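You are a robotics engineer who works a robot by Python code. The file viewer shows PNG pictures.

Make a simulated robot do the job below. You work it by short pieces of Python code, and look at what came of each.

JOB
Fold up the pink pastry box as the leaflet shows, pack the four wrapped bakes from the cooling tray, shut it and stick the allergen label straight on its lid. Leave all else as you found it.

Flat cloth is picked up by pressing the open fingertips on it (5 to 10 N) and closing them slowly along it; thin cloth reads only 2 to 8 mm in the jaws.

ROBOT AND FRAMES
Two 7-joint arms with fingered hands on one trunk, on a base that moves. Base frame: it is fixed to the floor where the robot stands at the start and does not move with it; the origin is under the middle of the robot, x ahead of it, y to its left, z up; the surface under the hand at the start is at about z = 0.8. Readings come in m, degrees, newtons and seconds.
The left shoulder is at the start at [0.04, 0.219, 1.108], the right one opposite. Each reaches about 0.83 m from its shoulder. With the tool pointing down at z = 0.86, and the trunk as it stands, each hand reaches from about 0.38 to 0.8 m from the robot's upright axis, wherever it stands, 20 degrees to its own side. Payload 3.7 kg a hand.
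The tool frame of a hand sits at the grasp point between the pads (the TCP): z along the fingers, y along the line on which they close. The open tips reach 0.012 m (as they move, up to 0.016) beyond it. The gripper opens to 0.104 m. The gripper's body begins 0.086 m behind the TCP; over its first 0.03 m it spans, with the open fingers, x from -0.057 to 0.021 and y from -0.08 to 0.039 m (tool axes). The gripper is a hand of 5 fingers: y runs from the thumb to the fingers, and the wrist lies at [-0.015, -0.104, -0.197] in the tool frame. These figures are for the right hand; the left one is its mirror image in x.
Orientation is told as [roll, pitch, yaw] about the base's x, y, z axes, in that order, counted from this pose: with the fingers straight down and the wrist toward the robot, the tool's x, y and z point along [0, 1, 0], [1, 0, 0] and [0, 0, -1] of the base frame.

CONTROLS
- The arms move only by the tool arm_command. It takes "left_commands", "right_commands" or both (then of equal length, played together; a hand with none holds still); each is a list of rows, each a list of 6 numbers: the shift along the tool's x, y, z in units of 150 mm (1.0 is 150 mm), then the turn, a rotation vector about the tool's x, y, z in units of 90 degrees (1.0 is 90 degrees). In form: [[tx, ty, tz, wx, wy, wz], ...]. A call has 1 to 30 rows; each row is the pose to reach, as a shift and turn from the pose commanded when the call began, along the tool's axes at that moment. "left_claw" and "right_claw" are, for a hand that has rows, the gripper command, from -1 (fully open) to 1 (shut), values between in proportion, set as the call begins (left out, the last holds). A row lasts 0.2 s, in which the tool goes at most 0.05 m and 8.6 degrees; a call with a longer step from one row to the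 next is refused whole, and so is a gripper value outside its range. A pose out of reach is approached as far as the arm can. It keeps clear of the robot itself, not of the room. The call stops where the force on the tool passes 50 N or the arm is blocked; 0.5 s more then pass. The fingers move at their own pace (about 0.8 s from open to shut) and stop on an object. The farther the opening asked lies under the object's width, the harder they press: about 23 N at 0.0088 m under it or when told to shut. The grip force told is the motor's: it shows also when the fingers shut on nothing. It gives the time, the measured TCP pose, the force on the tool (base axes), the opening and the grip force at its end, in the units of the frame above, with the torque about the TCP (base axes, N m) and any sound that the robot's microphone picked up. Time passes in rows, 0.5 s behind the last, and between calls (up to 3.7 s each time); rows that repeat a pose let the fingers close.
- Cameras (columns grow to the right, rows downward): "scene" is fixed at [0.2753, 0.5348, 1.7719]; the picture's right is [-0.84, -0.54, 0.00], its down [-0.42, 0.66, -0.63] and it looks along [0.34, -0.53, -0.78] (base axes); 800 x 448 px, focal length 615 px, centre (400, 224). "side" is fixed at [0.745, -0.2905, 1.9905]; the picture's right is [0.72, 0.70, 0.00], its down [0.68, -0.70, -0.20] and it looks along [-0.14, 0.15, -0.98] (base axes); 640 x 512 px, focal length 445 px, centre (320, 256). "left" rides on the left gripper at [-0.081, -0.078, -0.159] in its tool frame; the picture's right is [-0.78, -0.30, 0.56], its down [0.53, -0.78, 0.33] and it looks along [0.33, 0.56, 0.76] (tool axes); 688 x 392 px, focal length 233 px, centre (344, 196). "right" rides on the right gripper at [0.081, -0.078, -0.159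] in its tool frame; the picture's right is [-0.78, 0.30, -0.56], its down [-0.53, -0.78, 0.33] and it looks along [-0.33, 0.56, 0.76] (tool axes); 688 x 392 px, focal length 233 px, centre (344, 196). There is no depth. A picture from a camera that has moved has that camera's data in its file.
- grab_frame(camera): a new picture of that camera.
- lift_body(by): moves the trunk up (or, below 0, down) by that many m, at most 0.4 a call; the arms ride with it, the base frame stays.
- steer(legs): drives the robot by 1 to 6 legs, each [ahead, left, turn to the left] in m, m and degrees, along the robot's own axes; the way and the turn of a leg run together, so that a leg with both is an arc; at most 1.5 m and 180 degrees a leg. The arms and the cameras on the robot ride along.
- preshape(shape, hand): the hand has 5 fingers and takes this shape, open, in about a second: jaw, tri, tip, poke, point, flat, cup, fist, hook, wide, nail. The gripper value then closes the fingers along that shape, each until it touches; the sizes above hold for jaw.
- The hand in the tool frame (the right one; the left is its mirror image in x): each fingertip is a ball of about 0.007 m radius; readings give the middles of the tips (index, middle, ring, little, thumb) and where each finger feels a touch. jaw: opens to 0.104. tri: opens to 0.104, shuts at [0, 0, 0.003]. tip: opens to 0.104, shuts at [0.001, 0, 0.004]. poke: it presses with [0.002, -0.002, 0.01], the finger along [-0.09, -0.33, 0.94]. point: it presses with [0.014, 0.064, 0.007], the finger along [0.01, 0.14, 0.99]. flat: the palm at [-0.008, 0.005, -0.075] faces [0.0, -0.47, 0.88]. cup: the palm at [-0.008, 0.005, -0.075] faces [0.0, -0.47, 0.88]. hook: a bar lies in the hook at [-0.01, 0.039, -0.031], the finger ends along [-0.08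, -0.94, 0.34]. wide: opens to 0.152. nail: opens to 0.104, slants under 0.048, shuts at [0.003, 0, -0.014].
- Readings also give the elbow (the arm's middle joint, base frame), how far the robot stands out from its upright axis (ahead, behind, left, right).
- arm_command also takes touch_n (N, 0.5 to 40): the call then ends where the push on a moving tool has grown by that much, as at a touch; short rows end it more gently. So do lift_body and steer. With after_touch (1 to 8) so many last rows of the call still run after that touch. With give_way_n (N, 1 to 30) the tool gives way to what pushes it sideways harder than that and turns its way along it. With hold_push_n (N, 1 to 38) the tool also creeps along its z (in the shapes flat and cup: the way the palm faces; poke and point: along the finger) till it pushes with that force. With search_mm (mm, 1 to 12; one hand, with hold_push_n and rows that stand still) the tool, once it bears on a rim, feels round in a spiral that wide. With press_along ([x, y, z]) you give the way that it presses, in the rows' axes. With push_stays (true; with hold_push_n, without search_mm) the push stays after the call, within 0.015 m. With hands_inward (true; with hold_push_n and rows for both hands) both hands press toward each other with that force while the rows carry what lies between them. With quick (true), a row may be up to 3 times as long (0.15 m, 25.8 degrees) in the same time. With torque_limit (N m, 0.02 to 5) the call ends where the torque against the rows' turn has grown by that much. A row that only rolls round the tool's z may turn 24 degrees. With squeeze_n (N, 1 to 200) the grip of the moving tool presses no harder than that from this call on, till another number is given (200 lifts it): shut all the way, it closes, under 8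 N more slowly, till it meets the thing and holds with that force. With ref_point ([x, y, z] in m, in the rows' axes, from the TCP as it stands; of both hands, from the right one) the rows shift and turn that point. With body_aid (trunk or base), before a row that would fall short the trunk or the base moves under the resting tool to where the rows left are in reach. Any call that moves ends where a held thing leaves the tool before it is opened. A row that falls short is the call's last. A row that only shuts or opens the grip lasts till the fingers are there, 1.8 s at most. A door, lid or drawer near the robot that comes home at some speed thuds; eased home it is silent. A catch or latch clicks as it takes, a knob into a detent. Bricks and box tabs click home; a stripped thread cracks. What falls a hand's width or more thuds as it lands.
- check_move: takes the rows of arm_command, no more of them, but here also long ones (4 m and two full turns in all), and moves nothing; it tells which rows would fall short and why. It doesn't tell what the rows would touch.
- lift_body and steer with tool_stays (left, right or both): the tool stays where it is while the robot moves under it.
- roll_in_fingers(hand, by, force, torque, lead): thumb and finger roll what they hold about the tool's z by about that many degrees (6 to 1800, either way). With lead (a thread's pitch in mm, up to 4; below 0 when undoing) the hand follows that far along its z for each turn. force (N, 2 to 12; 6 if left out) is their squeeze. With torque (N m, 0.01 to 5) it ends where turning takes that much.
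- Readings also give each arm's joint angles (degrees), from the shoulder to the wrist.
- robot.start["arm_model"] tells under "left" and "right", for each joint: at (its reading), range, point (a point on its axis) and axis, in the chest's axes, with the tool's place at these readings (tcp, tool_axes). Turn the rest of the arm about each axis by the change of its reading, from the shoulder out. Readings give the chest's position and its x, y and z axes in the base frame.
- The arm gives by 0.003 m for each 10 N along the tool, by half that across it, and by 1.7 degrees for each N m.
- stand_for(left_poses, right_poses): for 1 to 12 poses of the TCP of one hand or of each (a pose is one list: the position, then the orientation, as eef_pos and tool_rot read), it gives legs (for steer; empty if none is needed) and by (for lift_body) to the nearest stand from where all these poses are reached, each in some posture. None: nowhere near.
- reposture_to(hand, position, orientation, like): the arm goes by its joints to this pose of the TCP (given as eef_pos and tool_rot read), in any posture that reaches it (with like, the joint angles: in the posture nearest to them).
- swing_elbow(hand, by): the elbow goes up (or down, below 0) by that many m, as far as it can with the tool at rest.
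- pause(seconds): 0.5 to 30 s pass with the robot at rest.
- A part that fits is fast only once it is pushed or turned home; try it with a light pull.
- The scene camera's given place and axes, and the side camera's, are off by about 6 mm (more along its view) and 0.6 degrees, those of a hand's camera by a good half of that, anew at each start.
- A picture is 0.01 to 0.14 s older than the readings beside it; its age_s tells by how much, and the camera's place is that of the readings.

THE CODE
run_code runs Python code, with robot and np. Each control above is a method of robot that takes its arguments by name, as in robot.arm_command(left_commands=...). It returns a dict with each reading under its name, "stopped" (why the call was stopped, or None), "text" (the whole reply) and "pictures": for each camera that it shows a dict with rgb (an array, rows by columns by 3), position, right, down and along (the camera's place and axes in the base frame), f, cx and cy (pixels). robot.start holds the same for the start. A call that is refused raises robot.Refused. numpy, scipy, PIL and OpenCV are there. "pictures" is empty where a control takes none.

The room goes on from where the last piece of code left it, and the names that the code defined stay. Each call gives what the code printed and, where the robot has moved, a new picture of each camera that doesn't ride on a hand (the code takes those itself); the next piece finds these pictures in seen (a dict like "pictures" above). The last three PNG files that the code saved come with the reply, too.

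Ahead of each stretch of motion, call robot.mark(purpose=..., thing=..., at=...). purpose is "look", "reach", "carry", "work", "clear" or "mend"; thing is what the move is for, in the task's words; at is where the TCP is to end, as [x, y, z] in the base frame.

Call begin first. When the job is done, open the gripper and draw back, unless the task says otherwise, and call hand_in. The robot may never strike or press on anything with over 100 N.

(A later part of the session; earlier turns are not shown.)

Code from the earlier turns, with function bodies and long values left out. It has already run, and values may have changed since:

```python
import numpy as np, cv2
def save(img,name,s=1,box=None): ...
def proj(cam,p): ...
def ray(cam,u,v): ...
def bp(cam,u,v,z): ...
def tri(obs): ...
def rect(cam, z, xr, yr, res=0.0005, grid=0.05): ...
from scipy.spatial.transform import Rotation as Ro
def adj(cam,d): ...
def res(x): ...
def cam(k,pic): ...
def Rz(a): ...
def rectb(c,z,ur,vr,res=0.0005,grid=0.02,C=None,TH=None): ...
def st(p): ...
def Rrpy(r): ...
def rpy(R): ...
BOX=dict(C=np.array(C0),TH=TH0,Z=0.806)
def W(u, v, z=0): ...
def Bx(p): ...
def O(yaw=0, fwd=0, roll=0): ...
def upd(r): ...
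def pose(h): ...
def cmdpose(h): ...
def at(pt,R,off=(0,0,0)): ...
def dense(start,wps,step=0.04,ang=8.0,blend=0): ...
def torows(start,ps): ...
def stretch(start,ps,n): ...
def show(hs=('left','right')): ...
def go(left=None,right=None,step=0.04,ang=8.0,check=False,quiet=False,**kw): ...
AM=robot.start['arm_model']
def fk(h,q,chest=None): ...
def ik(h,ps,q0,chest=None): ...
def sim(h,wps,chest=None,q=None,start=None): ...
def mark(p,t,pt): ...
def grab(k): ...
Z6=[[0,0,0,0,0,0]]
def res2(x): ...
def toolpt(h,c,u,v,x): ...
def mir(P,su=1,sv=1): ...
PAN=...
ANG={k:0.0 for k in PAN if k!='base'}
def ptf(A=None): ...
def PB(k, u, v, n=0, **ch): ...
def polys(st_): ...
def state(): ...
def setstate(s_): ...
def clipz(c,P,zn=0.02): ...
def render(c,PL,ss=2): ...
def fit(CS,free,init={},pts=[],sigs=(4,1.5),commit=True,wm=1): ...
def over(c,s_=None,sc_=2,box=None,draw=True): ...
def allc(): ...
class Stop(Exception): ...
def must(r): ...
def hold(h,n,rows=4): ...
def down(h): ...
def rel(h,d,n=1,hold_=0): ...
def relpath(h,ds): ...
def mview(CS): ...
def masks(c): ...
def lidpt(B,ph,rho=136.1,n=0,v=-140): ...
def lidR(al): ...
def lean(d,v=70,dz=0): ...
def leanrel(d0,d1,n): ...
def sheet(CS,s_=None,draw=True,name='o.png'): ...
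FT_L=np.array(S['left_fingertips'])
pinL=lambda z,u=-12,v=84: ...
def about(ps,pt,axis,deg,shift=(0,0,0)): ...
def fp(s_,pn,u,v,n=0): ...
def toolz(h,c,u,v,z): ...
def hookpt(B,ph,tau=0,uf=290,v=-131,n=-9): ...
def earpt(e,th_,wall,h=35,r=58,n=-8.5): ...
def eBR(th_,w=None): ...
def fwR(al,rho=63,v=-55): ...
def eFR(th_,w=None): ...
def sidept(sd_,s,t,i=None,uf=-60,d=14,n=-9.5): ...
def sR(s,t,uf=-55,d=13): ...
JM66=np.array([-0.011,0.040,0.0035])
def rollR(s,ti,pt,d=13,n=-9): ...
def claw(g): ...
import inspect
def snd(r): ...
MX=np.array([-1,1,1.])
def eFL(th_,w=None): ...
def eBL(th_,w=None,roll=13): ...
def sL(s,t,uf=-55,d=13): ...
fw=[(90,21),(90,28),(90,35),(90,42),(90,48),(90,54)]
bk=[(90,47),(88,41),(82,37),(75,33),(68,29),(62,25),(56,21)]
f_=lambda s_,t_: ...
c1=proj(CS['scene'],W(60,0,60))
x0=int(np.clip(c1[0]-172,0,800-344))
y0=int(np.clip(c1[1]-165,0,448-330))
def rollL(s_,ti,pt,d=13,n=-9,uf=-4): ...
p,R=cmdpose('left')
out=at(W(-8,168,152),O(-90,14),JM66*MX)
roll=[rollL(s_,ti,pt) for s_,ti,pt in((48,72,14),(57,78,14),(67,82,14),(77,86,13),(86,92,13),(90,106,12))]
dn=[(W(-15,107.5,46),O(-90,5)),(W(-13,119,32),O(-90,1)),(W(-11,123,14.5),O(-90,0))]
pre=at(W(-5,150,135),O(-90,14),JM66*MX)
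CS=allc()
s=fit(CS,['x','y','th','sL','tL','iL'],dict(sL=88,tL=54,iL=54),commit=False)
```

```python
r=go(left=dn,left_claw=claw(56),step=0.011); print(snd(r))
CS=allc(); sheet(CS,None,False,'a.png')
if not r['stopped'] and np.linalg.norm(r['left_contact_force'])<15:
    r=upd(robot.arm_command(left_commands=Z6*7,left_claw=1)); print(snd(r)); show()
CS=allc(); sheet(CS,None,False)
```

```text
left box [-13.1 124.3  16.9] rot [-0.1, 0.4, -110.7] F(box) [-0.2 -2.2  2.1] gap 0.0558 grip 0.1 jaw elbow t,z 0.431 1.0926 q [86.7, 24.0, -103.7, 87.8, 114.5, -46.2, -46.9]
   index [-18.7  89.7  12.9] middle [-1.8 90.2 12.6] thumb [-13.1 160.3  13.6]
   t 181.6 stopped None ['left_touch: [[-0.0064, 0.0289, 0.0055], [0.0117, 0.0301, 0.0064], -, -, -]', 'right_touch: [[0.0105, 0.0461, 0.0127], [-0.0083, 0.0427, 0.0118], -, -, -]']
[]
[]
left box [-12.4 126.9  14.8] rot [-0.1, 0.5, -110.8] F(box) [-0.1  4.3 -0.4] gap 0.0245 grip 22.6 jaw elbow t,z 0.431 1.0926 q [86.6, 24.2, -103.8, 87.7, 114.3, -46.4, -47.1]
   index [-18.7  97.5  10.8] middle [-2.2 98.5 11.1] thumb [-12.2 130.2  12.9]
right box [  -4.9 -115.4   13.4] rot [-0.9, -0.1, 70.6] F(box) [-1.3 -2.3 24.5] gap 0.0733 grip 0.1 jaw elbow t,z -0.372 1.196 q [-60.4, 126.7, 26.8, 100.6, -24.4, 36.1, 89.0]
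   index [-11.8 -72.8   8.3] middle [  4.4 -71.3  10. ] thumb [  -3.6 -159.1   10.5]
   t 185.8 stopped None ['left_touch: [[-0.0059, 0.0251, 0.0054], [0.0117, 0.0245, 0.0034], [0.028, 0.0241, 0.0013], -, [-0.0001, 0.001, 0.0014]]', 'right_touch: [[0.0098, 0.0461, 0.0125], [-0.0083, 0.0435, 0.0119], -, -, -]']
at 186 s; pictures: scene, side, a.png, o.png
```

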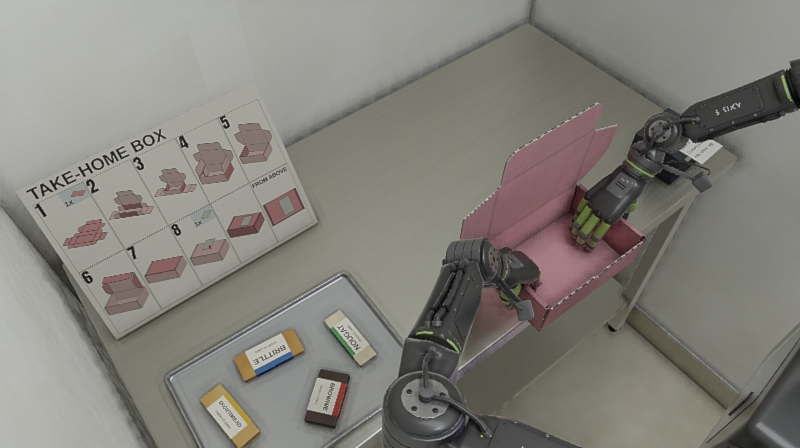

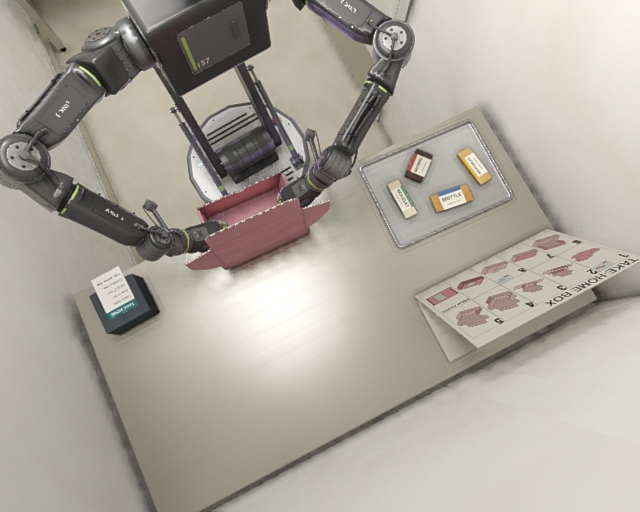

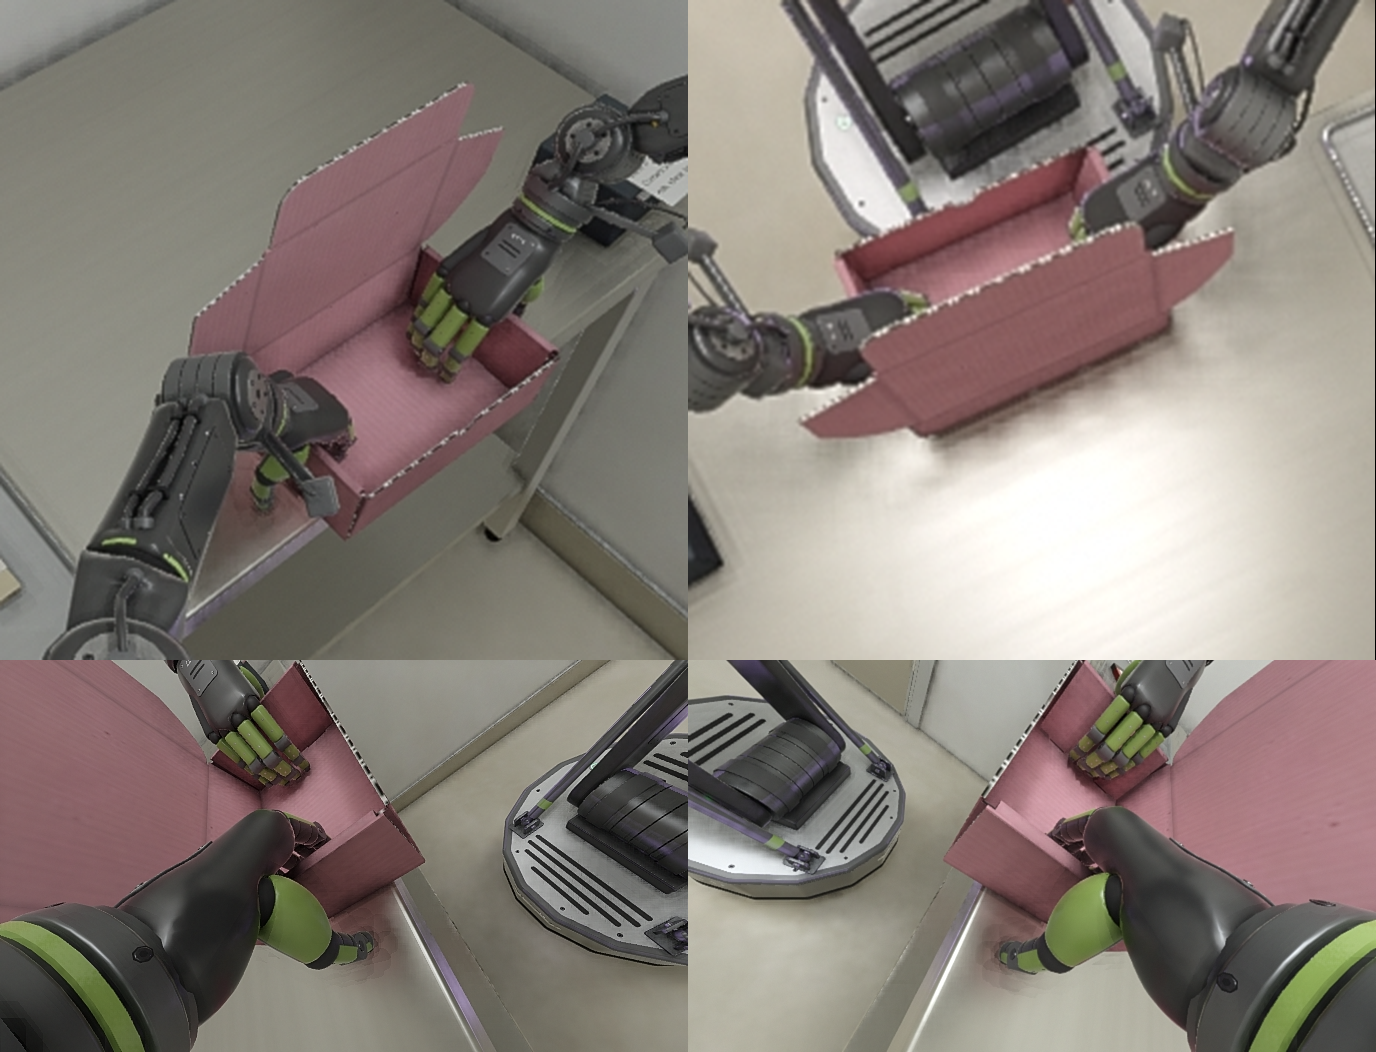

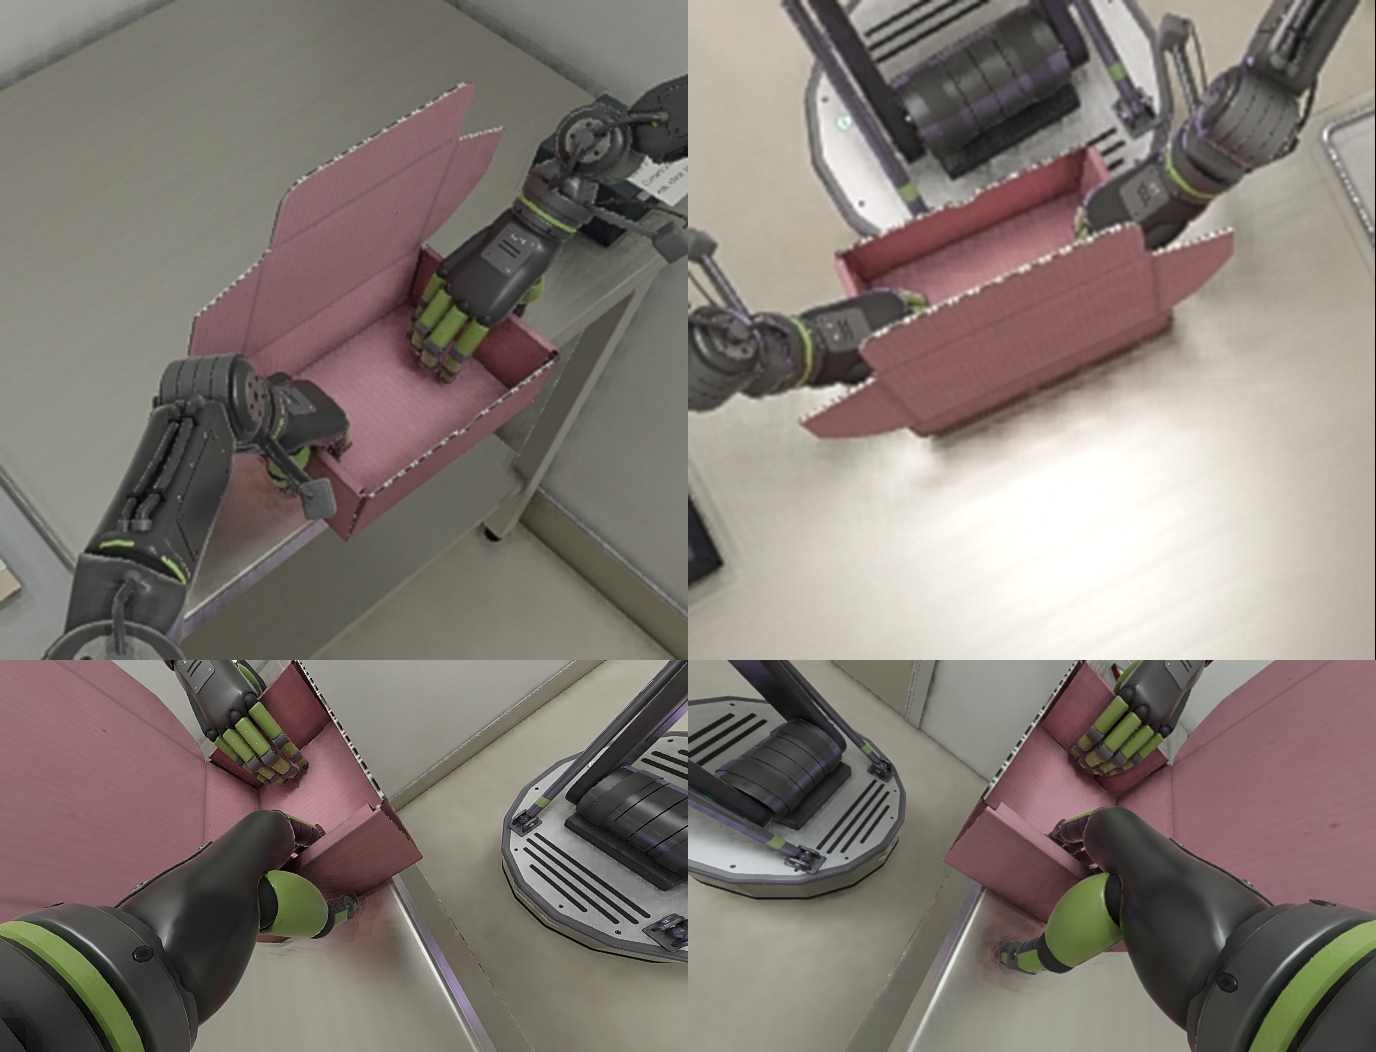

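```python
r=upd(robot.arm_command(left_commands=rel('left',(0,8,0),2,3))); print(snd(r),r['left_mean force']); show()
CS=allc(); sheet(CS,None,False)
```

```text
[] [0.08, 0.03, 0.01]
left box [-11.3 135.   13.4] rot [-0.3, 0.6, -110.7] F(box) [-0.8  2.8 -1.1] gap 0.0158 grip 23.0 jaw elbow t,z 0.439 1.094 q [86.5, 25.3, -103.5, 88.0, 114.4, -46.9, -47.8]
   index [-17.9 111.9  10.2] middle [ -0.2 111.2  10.1] thumb [-11.6 130.1  12.4]
right box [  -5.6 -116.4   12.3] rot [-1.0, -0.1, 70.6] F(box) [-0.6 -1.7 24.2] gap 0.0714 grip 0.1 jaw elbow t,z -0.372 1.196 q [-60.4, 126.7, 26.8, 100.6, -24.4, 35.9, 89.0]
   index [-12.4 -73.4   8.3] middle [  3.7 -72.3   9. ] thumb [  -4.2 -160.1    9.4]
   t 187.2 stopped None ['left_touch: [[-0.0052, 0.0189, 0.0035], [0.0114, 0.019, 0.003], [0.028, 0.0188, -0.0011], [0.0481, 0.0184, -0.0651], [0.0, 0.0096, 0.001]]', 'right_touch: [[0.0099, 0.0466, 0.0118], [-0.0078, 0.0431, 0.0115], -, -, -]']
at 187 s; pictures: scene, side, o.png
```

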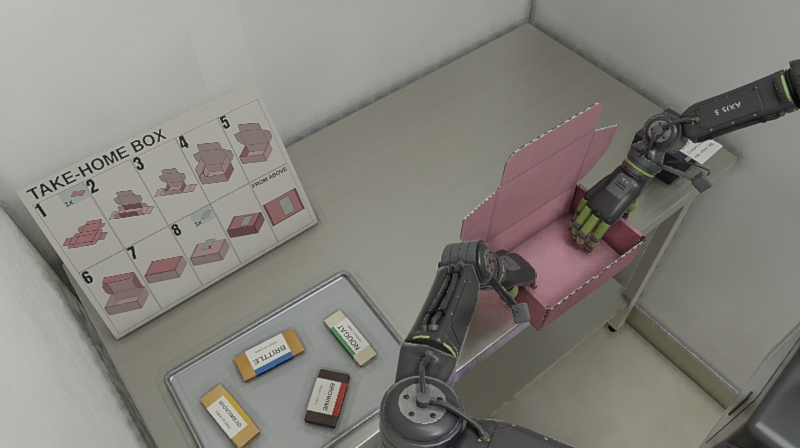

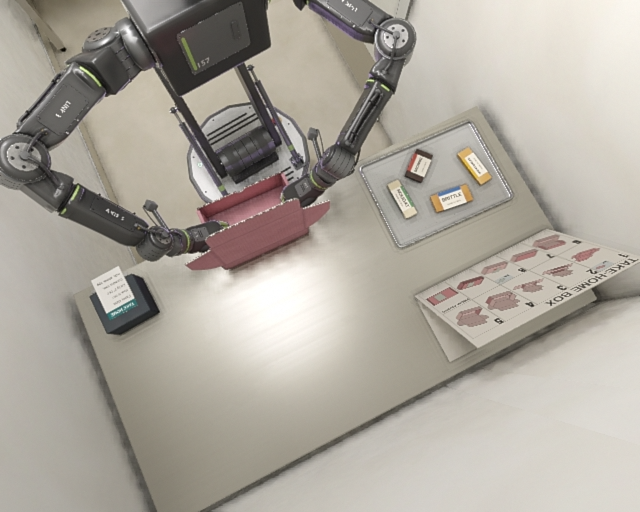

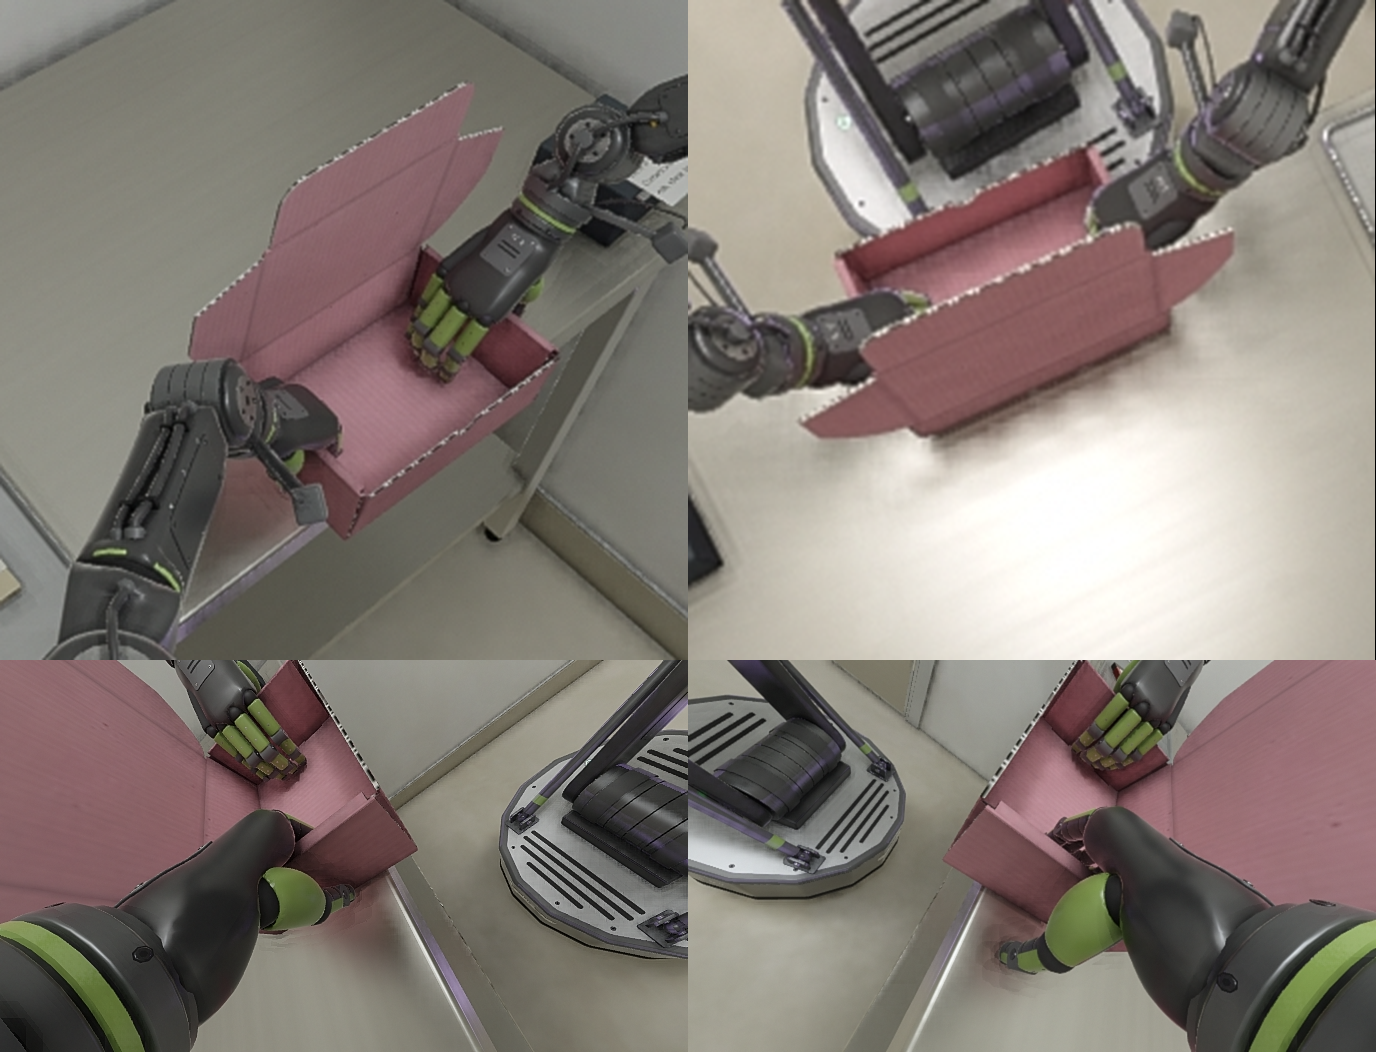

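```python
ANG.update(sL=90,tL=90,iL=90,eFL=90,eBL=90)
s=fit(CS,['x','y','th','F','B','lid'])
print(PAN['wL'],PAN['tuck'],PAN['lid'])
# average several frames for less grain
def avg(k,n=6):
    cs=[grab(k) for _ in range(n)]; c=dict(cs[-1]); c['rgb']=np.mean([x['rgb'].astype(float) for x in cs],0).round().astype(np.uint8); return c
SC,SD=avg('scene'),avg('side')
save(SC['rgb'],'a.png',6,(180,290,400,448)); save(SD['rgb'],'b.png',10,(375,135,505,230))
```

```text
{'x': 393.1, 'y': -169.8, 'th': -20.9, 'F': 88.4, 'B': 86.4, 'lid': 7.1}
('lid', ((0, 112), (1, 0)), [(160, 112), (163, 128), (171, 143), (185, 157), (203, 169), (225, 181), (281, 181), (305, 112)]) ('lid', ((311, 0), (0, -1)), [(311, 107), (370, 107), (381, 102), (385, 92), (385, -92), (381, -102), (370, -107), (311, -107)]) ('B', ((157, 0), (0, -1)), [(157, -112.5), (157, 112.5), (312, 112.5), (312, -112.5)])
at 187 s; pictures: a.png, b.png
```

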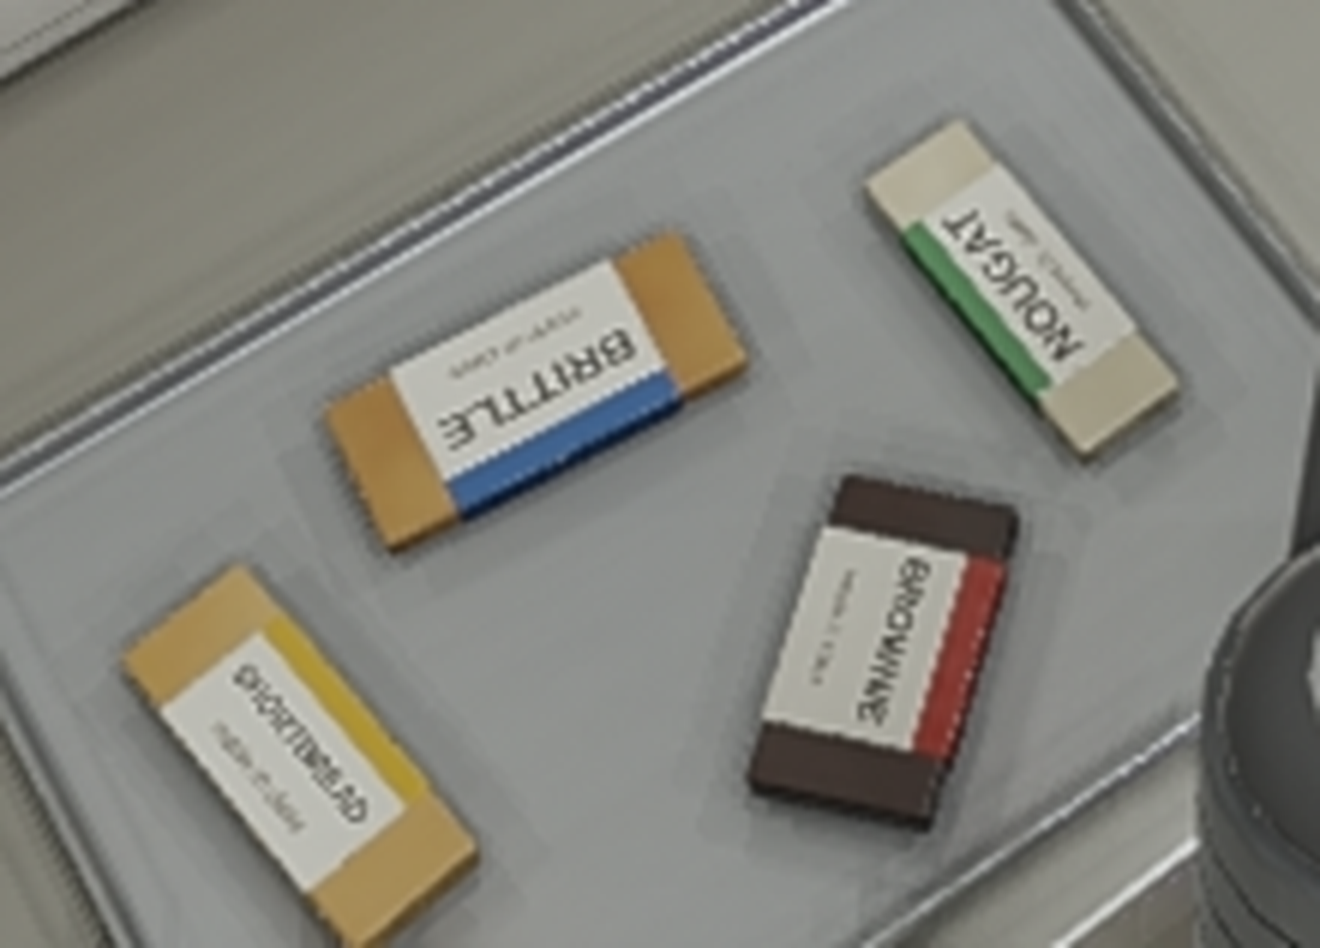

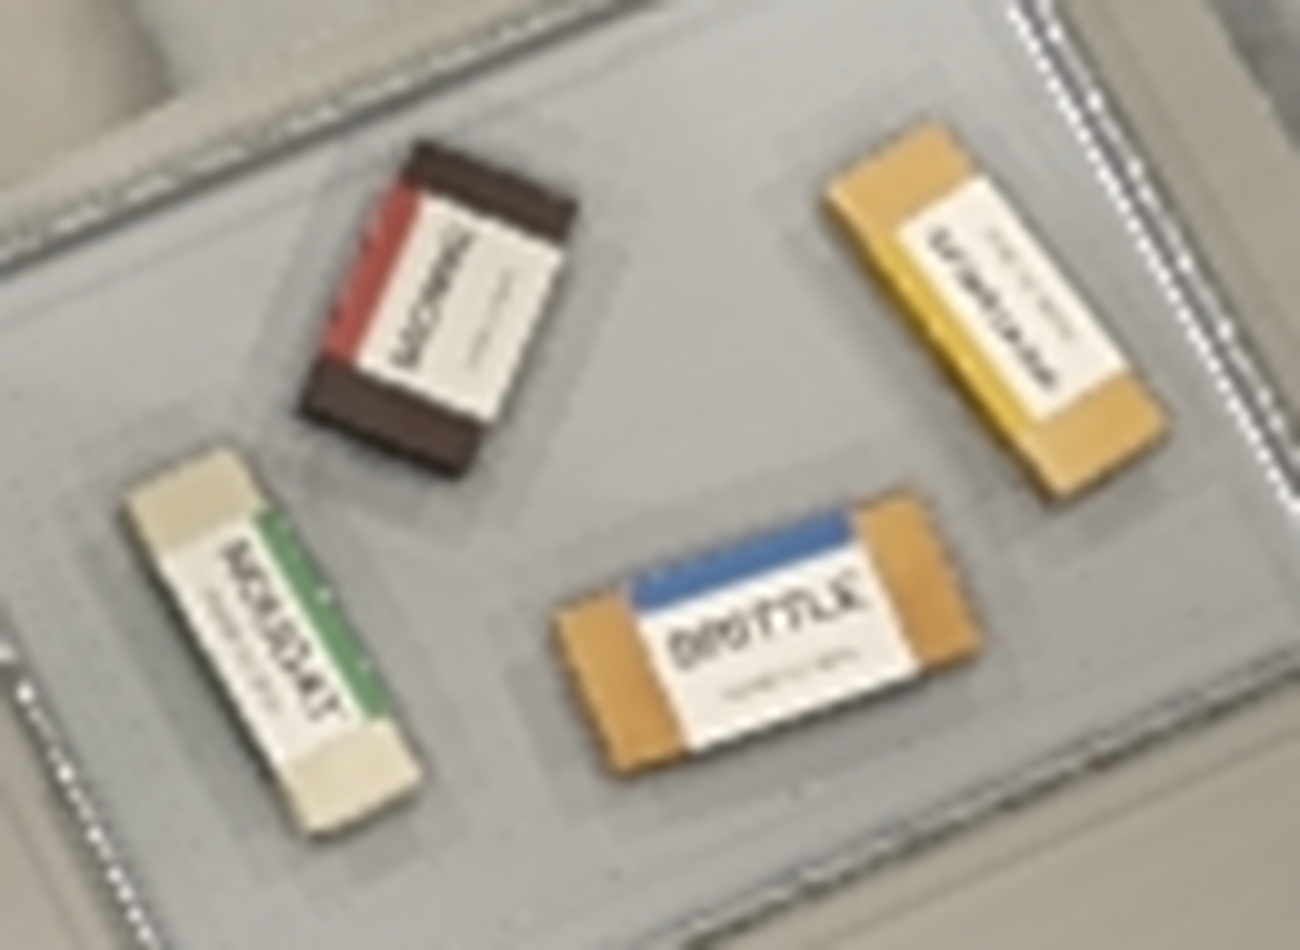

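```python
from scipy.optimize import least_squares
sc=lambda X,Y:(180+(X+.5)/6-.5,290+(Y+.5)/6-.5); sd=lambda X,Y:(375+(X+.5)/10-.5,135+(Y+.5)/10-.5)
D={'NOUGAT':([(960,120),(863,183),(1083,452),(1178,385)],[(312,828),(425,778),(230,447),(125,492)]),
'BRITTLE':([(675,228),(747,357),(390,540),(325,410)],[(622,772),(556,610),(912,488),(983,645)]),
'BROWNIE':([(1017,506),(845,476),(750,782),(932,817)],[(302,408),(463,476),(578,203),(420,140)]),
'SHORTBREAD':([(240,563),(122,660),(352,948),(478,845)],[(1060,493),(1170,420),(937,118),(827,187)])}
BK={}
for k,(a1,a2) in D.items():
    P=np.array([tri([(SC,*sc(*p)),(SD,*sd(*q))]) for p,q in zip(a1,a2)])
    c=P.mean(0); Lv=(P[0]+P[1]-P[2]-P[3])/2; Wv=(P[1]+P[2]-P[0]-P[3])/2
    ang=np.degrees(np.arctan2(Lv[1],Lv[0])); BK[k]=dict(c=c,L=np.linalg.norm(Lv[:2]),W=np.linalg.norm(Wv[:2]),ang=ang,P=P)
    print(k,'c',np.round(c,4),'box',np.round(Bx(c)),'L %.1f W %.1f ang %.1f (rel box %.1f) perp %.1f'%(BK[k]['L']*1e3,BK[k]['W']*1e3,ang,ang-np.degrees(BOX['TH']),np.degrees(np.arctan2(Wv[1],Wv[0]))),'z',np.round(P[:,2],4))
save(rectb(SD,0.815,(-100,330),(-180,780)) if False else SD['rgb'],'a.png',1)
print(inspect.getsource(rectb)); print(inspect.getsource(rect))
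```

```text
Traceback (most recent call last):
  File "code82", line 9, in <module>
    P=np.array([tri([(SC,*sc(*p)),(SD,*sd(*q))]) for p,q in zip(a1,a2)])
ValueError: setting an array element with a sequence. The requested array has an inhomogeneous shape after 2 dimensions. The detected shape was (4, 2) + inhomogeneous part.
at 187 s; pictures: none, as the robot has not moved
```

```python
for k,(a1,a2) in D.items():
    T_=[tri([(SC,*sc(*p)),(SD,*sd(*q))]) for p,q in zip(a1,a2)]; P=np.array([t[0] for t in T_])
    c=P.mean(0); Lv=(P[0]+P[1]-P[2]-P[3])/2; Wv=(P[1]+P[2]-P[0]-P[3])/2
    ang=np.degrees(np.arctan2(Lv[1],Lv[0])); BK[k]=dict(c=c,L=np.linalg.norm(Lv[:2]),W=np.linalg.norm(Wv[:2]),ang=ang,P=P)
    print(k,'c',np.round(c,4),'box',np.round(Bx(c)),'L %.1f W %.1f ang %.1f (rel box %.1f) perp %.1f'%(BK[k]['L']*1e3,BK[k]['W']*1e3,ang,ang-np.degrees(BOX['TH']),np.degrees(np.arctan2(Wv[1],Wv[0]))),'z',np.round(P[:,2],4),T_[0][1])
```

```text
NOUGAT c [0.6304 0.1664 0.8161] box [101. 399.  14.] L 109.0 W 33.8 ang -18.9 (rel box 2.0) perp 69.3 z [0.8165 0.816  0.8153 0.8165] [0.0004978787654707688, 0.0004978787654706914]
BRITTLE c [0.7279 0.2649 0.8152] box [157. 526.  13.] L 108.4 W 48.7 ang -116.1 (rel box -95.2) perp 154.6 z [0.814  0.8159 0.8171 0.8138] [0.00019701738497411957, 0.00019701738497422306]
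BROWNIE c [0.5985 0.2728 0.8143] box [ 34. 487.  12.] L 88.9 W 49.1 ang -69.4 (rel box -48.5) perp 21.2 z [0.8149 0.8129 0.8145 0.815 ] [0.00011148114486540739, 0.00011148114486540336]
SHORTBREAD c [0.7112 0.382  0.818 ] box [100. 629.  16.] L 108.6 W 38.7 ang -12.8 (rel box 8.1) perp 77.4 z [0.8176 0.818  0.8187 0.8176] [0.00012959441807073083, 0.00012959441807070118]
at 187 s; pictures: none, as the robot has not moved
```

```python
def OF(h,de,be,ro=0):
    sg=1 if h=='right' else -1; de,be=np.radians(de),np.radians(be)
    f=np.array([np.cos(de)*np.cos(be),sg*np.sin(de)*np.cos(be),-np.sin(be)]); n=np.array([-np.sin(de),sg*np.cos(de),0])
    n=Ro.from_rotvec(f*np.radians(ro)*sg).apply(n)
    y=0.882*f-0.471*n; z=0.471*f+0.882*n; y/=np.linalg.norm(y); z/=np.linalg.norm(z)
    return Rz(BOX['TH'])@np.stack([np.cross(y,z),y,z],1)
print(np.round(FT_L,4))
MT={'left':np.array(FT_L[1]),'right':np.array(FT_L[1])*MX}
def lidpt(al,a_,b_,v,uh=83):
    al=np.radians(al); return W(uh-a_*np.cos(al)-b_*np.sin(al),v,78+a_*np.sin(al)-b_*np.cos(al))
keep=dict(BOX); keep['C']=np.array(BOX['C']).copy()
for du,dv,dth in((55,100,0),(63,100,7)):
    BOX.update(keep); c=W(du,dv,0); BOX['C']=np.array(c[:len(keep['C'])]); BOX['TH']=keep['TH']+np.radians(dth)
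    print('--- box at',np.round(c,3),'s,t',np.round(st(c),3))
    for h,sg in(('right',-1),('left',1)):
        ps=[at(lidpt(88,97,-25,sg*185),OF(h,28,20),MT[h]),at(lidpt(82,100,40,sg*114),OF(h,28,20),MT[h]),at(lidpt(38,105,40,sg*114),OF(h,28,20),MT[h])]
        sim(h,ps)
    sim('left',[(W(5,12,12),O(0,0)),(W(-44,0,12),O(-90,0))])
BOX.update(keep)
# left wall
save(SD['rgb'],'a.png',4,(380,20,640,300))
```

```text
[[-0.011   0.0916 -0.0205]
 [ 0.0106  0.1068 -0.0198]
 [ 0.033   0.099  -0.024 ]
 [ 0.055   0.0749 -0.0349]
 [-0.0398  0.0567 -0.0466]]
--- box at [ 0.48  -0.096  0.802] s,t [0.484 0.075]
right [-43. 111.  23. 111.  32.  16. 158.] err 0.0 elbow [ 0.01 -0.46  1.19] t -0.43
right [-63. 103.  48. 131.  16.  -7. 169.] err 0.1 elbow [-0.01 -0.47  1.14] t -0.44
right [-63.  95.  38. 139.   4.  -8. 169.] err 23.4 elbow [-0.05 -0.47  1.12] t -0.46
left [  93.   57. -103.   95.  160.  -24.   24.] err 0.0 elbow [0.32 0.48 1.12] t 0.56
left [ 103.   58. -116.  118.  157.   -4.   29.] err 0.0 elbow [0.32 0.49 1.15] t 0.57
left [  87.   65. -112.  126.  150.    2.   23.] err 0.0 elbow [0.29 0.51 1.1 ] t 0.58
left [  86.   12. -104.   91.   47.  -68.   85.] err 0.0 elbow [0.4  0.25 1.09] t 0.37
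left [ 78.  18. -91.  78. 106. -55. -47.] err 0.0 elbow [0.39 0.29 1.05] t 0.40
--- box at [ 0.488 -0.099  0.802] s,t [0.492 0.075]
right [-50. 121.  24.  98.  35.  31. 158.] err 0.0 elbow [ 0.06 -0.44  1.21] t -0.40
right [-51. 111.  32. 121.  37.  10. 149.] err 0.0 elbow [ 0.02 -0.46  1.18] t -0.42
right [-63. 102.  34. 128.  63.   9. 111.] err 0.1 elbow [-0.01 -0.47  1.14] t -0.44
left [ 100.   60. -112.  105.  160.  -12.   27.] err 0.0 elbow [0.31 0.5  1.14] t 0.57
left [ 110.   55. -126.  124.  161.   10.   30.] err 0.0 elbow [0.32 0.48 1.17] t 0.56
left [  97.   60. -125.  132.  150.   19.   28.] err 0.0 elbow [0.31 0.5  1.12] t 0.57
left [  86.    9. -104.   88.   48.  -72.   91.] err 0.0 elbow [0.39 0.24 1.09] t 0.36
left [ 79.  18. -93.  79. 103. -50. -38.] err 0.0 elbow [0.39 0.28 1.06] t 0.40
at 187 s; pictures: a.png
```

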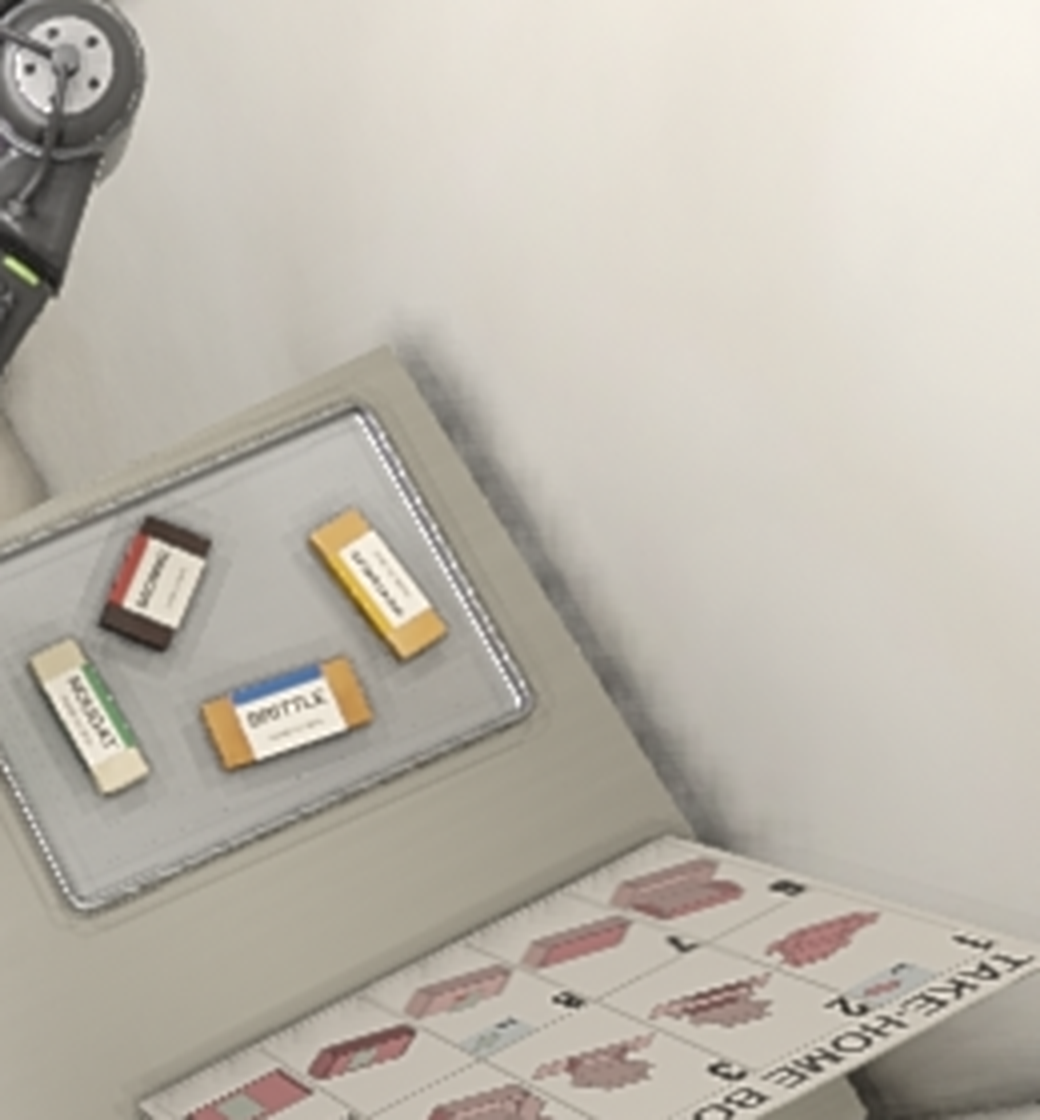

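```python
c=W(75,95,0); BOX['C']=np.array(c[:len(keep['C'])]); BOX['TH']=keep['TH']+np.radians(7); NEW=dict(BOX); print(BOX,st(c))
def margin(h,q):
    rg=np.array(AM[h]['range']); return np.min(np.minimum(q-rg[:,0],rg[:,1]-q))
def ikbest(h,ps,chest=None,n=12,seed=0):
    rg=np.array(AM[h]['range']); rs=np.random.RandomState(seed); out=[]
    mid=rg.mean(1); half=(rg[:,1]-rg[:,0])/2
    for i in range(n):
        q0=mid+half*rs.uniform(-.7,.7,7)
        def f(q):
            p,R,_=fk(h,q,chest); return np.concatenate([(p-ps[0])*1000,Ro.from_matrix(R@ps[1].T).as_rotvec()*300,((q-mid)/half)**3*1.0])
        s_=least_squares(f,q0,bounds=(rg[:,0]+1,rg[:,1]-1),max_nfev=60)
        if np.linalg.norm(s_.fun[:6])<1 and not any(abs(s_.x-o).max()<8 for o in out): out.append(s_.x)
    return out
print(AM['right']['range'],AM['left']['range'])
for h,sg in(('right',-1),('left',1)):
    for be in(20,45):
        ps=at(lidpt(82,100,40,sg*114),OF(h,28,be),MT[h])
        for q in ikbest(h,ps,n=8): print(h,be,np.round(q),'m %.0f'%margin(h,q),'elbow',np.round(fk(h,q)[2][3],2),'t %.2f'%st(fk(h,q)[2][3])[1])
BOX.update(keep)
```

```text
{'C': array([ 0.49711275, -0.10790456]), 'TH': np.float64(-0.24321419081381201), 'Z': 0.802} [0.50391817 0.06950507]
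[[-66.0, 170.0], [-23.0, 147.0], [-147.0, 147.0], [2.0, 144.0], [-164.0, 164.0], [-115.0, 115.0], [-172.0, 172.0]] [[-66.0, 170.0], [-23.0, 147.0], [-147.0, 147.0], [2.0, 144.0], [-164.0, 164.0], [-115.0, 115.0], [-172.0, 172.0]]
right 20 [  28.   65.  -27.  118.  -81.   35. -108.] m 26 elbow [-0.   -0.45  1.  ] t -0.42
right 20 [ 128.   69. -146.  118.   31.   11.  156.] m 1 elbow [ 0.02 -0.46  1.18] t -0.42
right 20 [ 27.  64. -24. 118.  98. -37.  72.] m 26 elbow [-0.   -0.44  0.99] t -0.42
right 20 [ 18.  41.  -1. 118.  84. -62.  73.] m 26 elbow [ 0.03 -0.37  0.89] t -0.34
right 20 [  37.   70.  -39.  118.  -75.   28. -111.] m 26 elbow [-0.   -0.46  1.03] t -0.43
right 20 [  23.   60.  -18.  118.  -85.   41. -107.] m 26 elbow [-0.   -0.43  0.97] t -0.41
right 20 [128. -10. 146. 118. -67. -96. -54.] m 1 elbow [ 0.24 -0.16  1.29] t -0.07
right 45 [ 73.  63. -60. 109. -77.  59. -86.] m 35 elbow [ 0.07 -0.45  1.08] t -0.40
right 45 [ 71.  62. -57. 109. 102. -60.  94.] m 35 elbow [ 0.07 -0.45  1.07] t -0.40
right 45 [ 51.  50. -27. 109.  90. -77.  96.] m 35 elbow [ 0.1  -0.42  1.  ] t -0.36
right 45 [ 63.  59. -47. 109. -82.  65. -85.] m 35 elbow [ 0.08 -0.45  1.05] t -0.39
right 45 [139. -16. 146. 109. -89. -79. -20.] m 1 elbow [ 0.21 -0.12  1.34] t -0.04
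right 45 [ -44.  124.   38.  109.  -34.   30. -114.] m 22 elbow [ 0.06 -0.43  1.24] t -0.38
left 20 [  45.   50.  -46.  122. -115.   38.  -77.] m 22 elbow [0.29 0.47 0.97] t 0.54
left 20 [ 51.  53. -54. 122.  64. -33. 107.] m 22 elbow [0.3  0.48 1.  ] t 0.55
left 20 [ 36.  42. -33. 122.  65. -48.  96.] m 22 elbow [0.28 0.44 0.93] t 0.51
left 20 [  54.   54.  -58.  122. -116.   31.  -71.] m 22 elbow [0.3  0.48 1.01] t 0.55
left 45 [ 78.  46. -66. 110. -92.  57. -67.] m 34 elbow [0.36 0.43 1.07] t 0.53
left 45 [ 75.  45. -62. 110.  86. -60. 112.] m 34 elbow [0.36 0.43 1.06] t 0.52
left 45 [ 63.  38. -45. 110.  79. -72. 111.] m 34 elbow [0.35 0.4  1.01] t 0.50
at 187 s; pictures: none, as the robot has not moved
```

```python
p,R=cmdpose('right')
tR=(W(-20,-125,112),O(88,4))
mark('clear','pink pastry box: right side wall',tR[0])
r=must(go(right=[(p+[0,0,0.04],R),(p+[0,0,0.08],R),tR],step=0.045)); print(snd(r))
p,R=cmdpose('left'); c0=W(0,0,0); c1=np.array([*NEW['C'],0.802]); dth=NEW['TH']-BOX['TH']
def boxmove(f,dz): return (c0+(c1-c0)*f+Rz(dth*f)@(p-c0)+[0,0,dz],Rz(dth*f)@R)
path=[boxmove(f,dz) for f,dz in((0.06,0.0015),(0.22,0.002),(0.45,0.002),(0.7,0.002),(0.9,0.001),(1,0))]
mark('carry','pink pastry box',path[-1][0])
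r=go(left=path,step=0.045); print(snd(r))
BOX.update(NEW); BOX['C']=np.array(NEW['C']).copy()
CS=allc(); s=fit(CS,['x','y','th','F','B','lid'],sigs=(6,3,1.5)); sheet(CS,s,True); show()
```

```text
right box [ -22. -125.  107.] rot [1.0, -1.5, 67.1] F(box) [ 0.2 -1.1 -1.1] gap 0.0716 grip 0.1 jaw elbow t,z -0.395 1.2429 q [-37.9, 123.5, 18.2, 107.6, -24.9, 44.4, 100.2]
   index [-26.4 -81.6 104.2] middle [-10.3 -81.5 104.4] thumb [ -23.4 -168.6  103.1]
   t 189.0 stopped None ['left_touch: [[-0.0059, 0.0206, 0.0034], [0.0111, 0.0178, 0.003], [0.0274, 0.017, 0.0001], -, [0.0001, 0.0105, 0.0011]]']
[]
left box [ 46.3 226.3  16.7] rot [-0.4, 0.3, -103.8] F(box) [-0.4 -0.4  0.1] gap 0.01 grip 23.2 jaw elbow t,z 0.465 1.0862 q [84.7, 31.3, -99.4, 75.8, 120.5, -54.4, -59.2]
   index [ 42.8 201.5  12.8] middle [ 59.4 204.6  13.3] thumb [ 46.  221.4  15.4]
   t 191.4 stopped None ['left_touch: [[-0.0065, 0.0201, 0.0032], [0.0101, 0.0179, 0.0029], [0.0272, 0.017, -0.0011], -, [-0.0003, 0.0096, 0.0014]]']
[]
{'x': 506.1, 'y': -113.3, 'th': -8.4, 'F': 87.6, 'B': 86.6, 'lid': 5.5}
left box [ -9.3 138.5  16.7] rot [-0.4, 0.3, -103.8] F(box) [-0.5 -0.3  0.1] gap 0.01 grip 23.2 jaw elbow t,z 0.465 1.0862 q [84.7, 31.3, -99.4, 75.8, 120.5, -54.4, -59.2]
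   index [-18.1 115.   12.8] middle [ -1.3 114.4  13.3] thumb [-10.7 133.8  15.4]
right box [-151.9 -189.6  106.7] rot [1.0, -1.5, 67.1] F(box) [-0.7  0.2 -0.1] gap 0.0716 grip 0.0 jaw elbow t,z -0.395 1.2429 q [-38.0, 123.5, 18.1, 107.6, -24.9, 44.4, 100.1]
   index [-146.8 -146.3  103.9] middle [-131.  -149.7  104.1] thumb [-162.6 -231.9  102.8]
   t 191.4 stopped None ['left_touch: [[-0.0065, 0.0201, 0.0032], [0.0101, 0.0179, 0.0029], [0.0272, 0.017, -0.0011], -, [-0.0003, 0.0096, 0.0014]]']
at 191 s; pictures: scene, side, o.png
```

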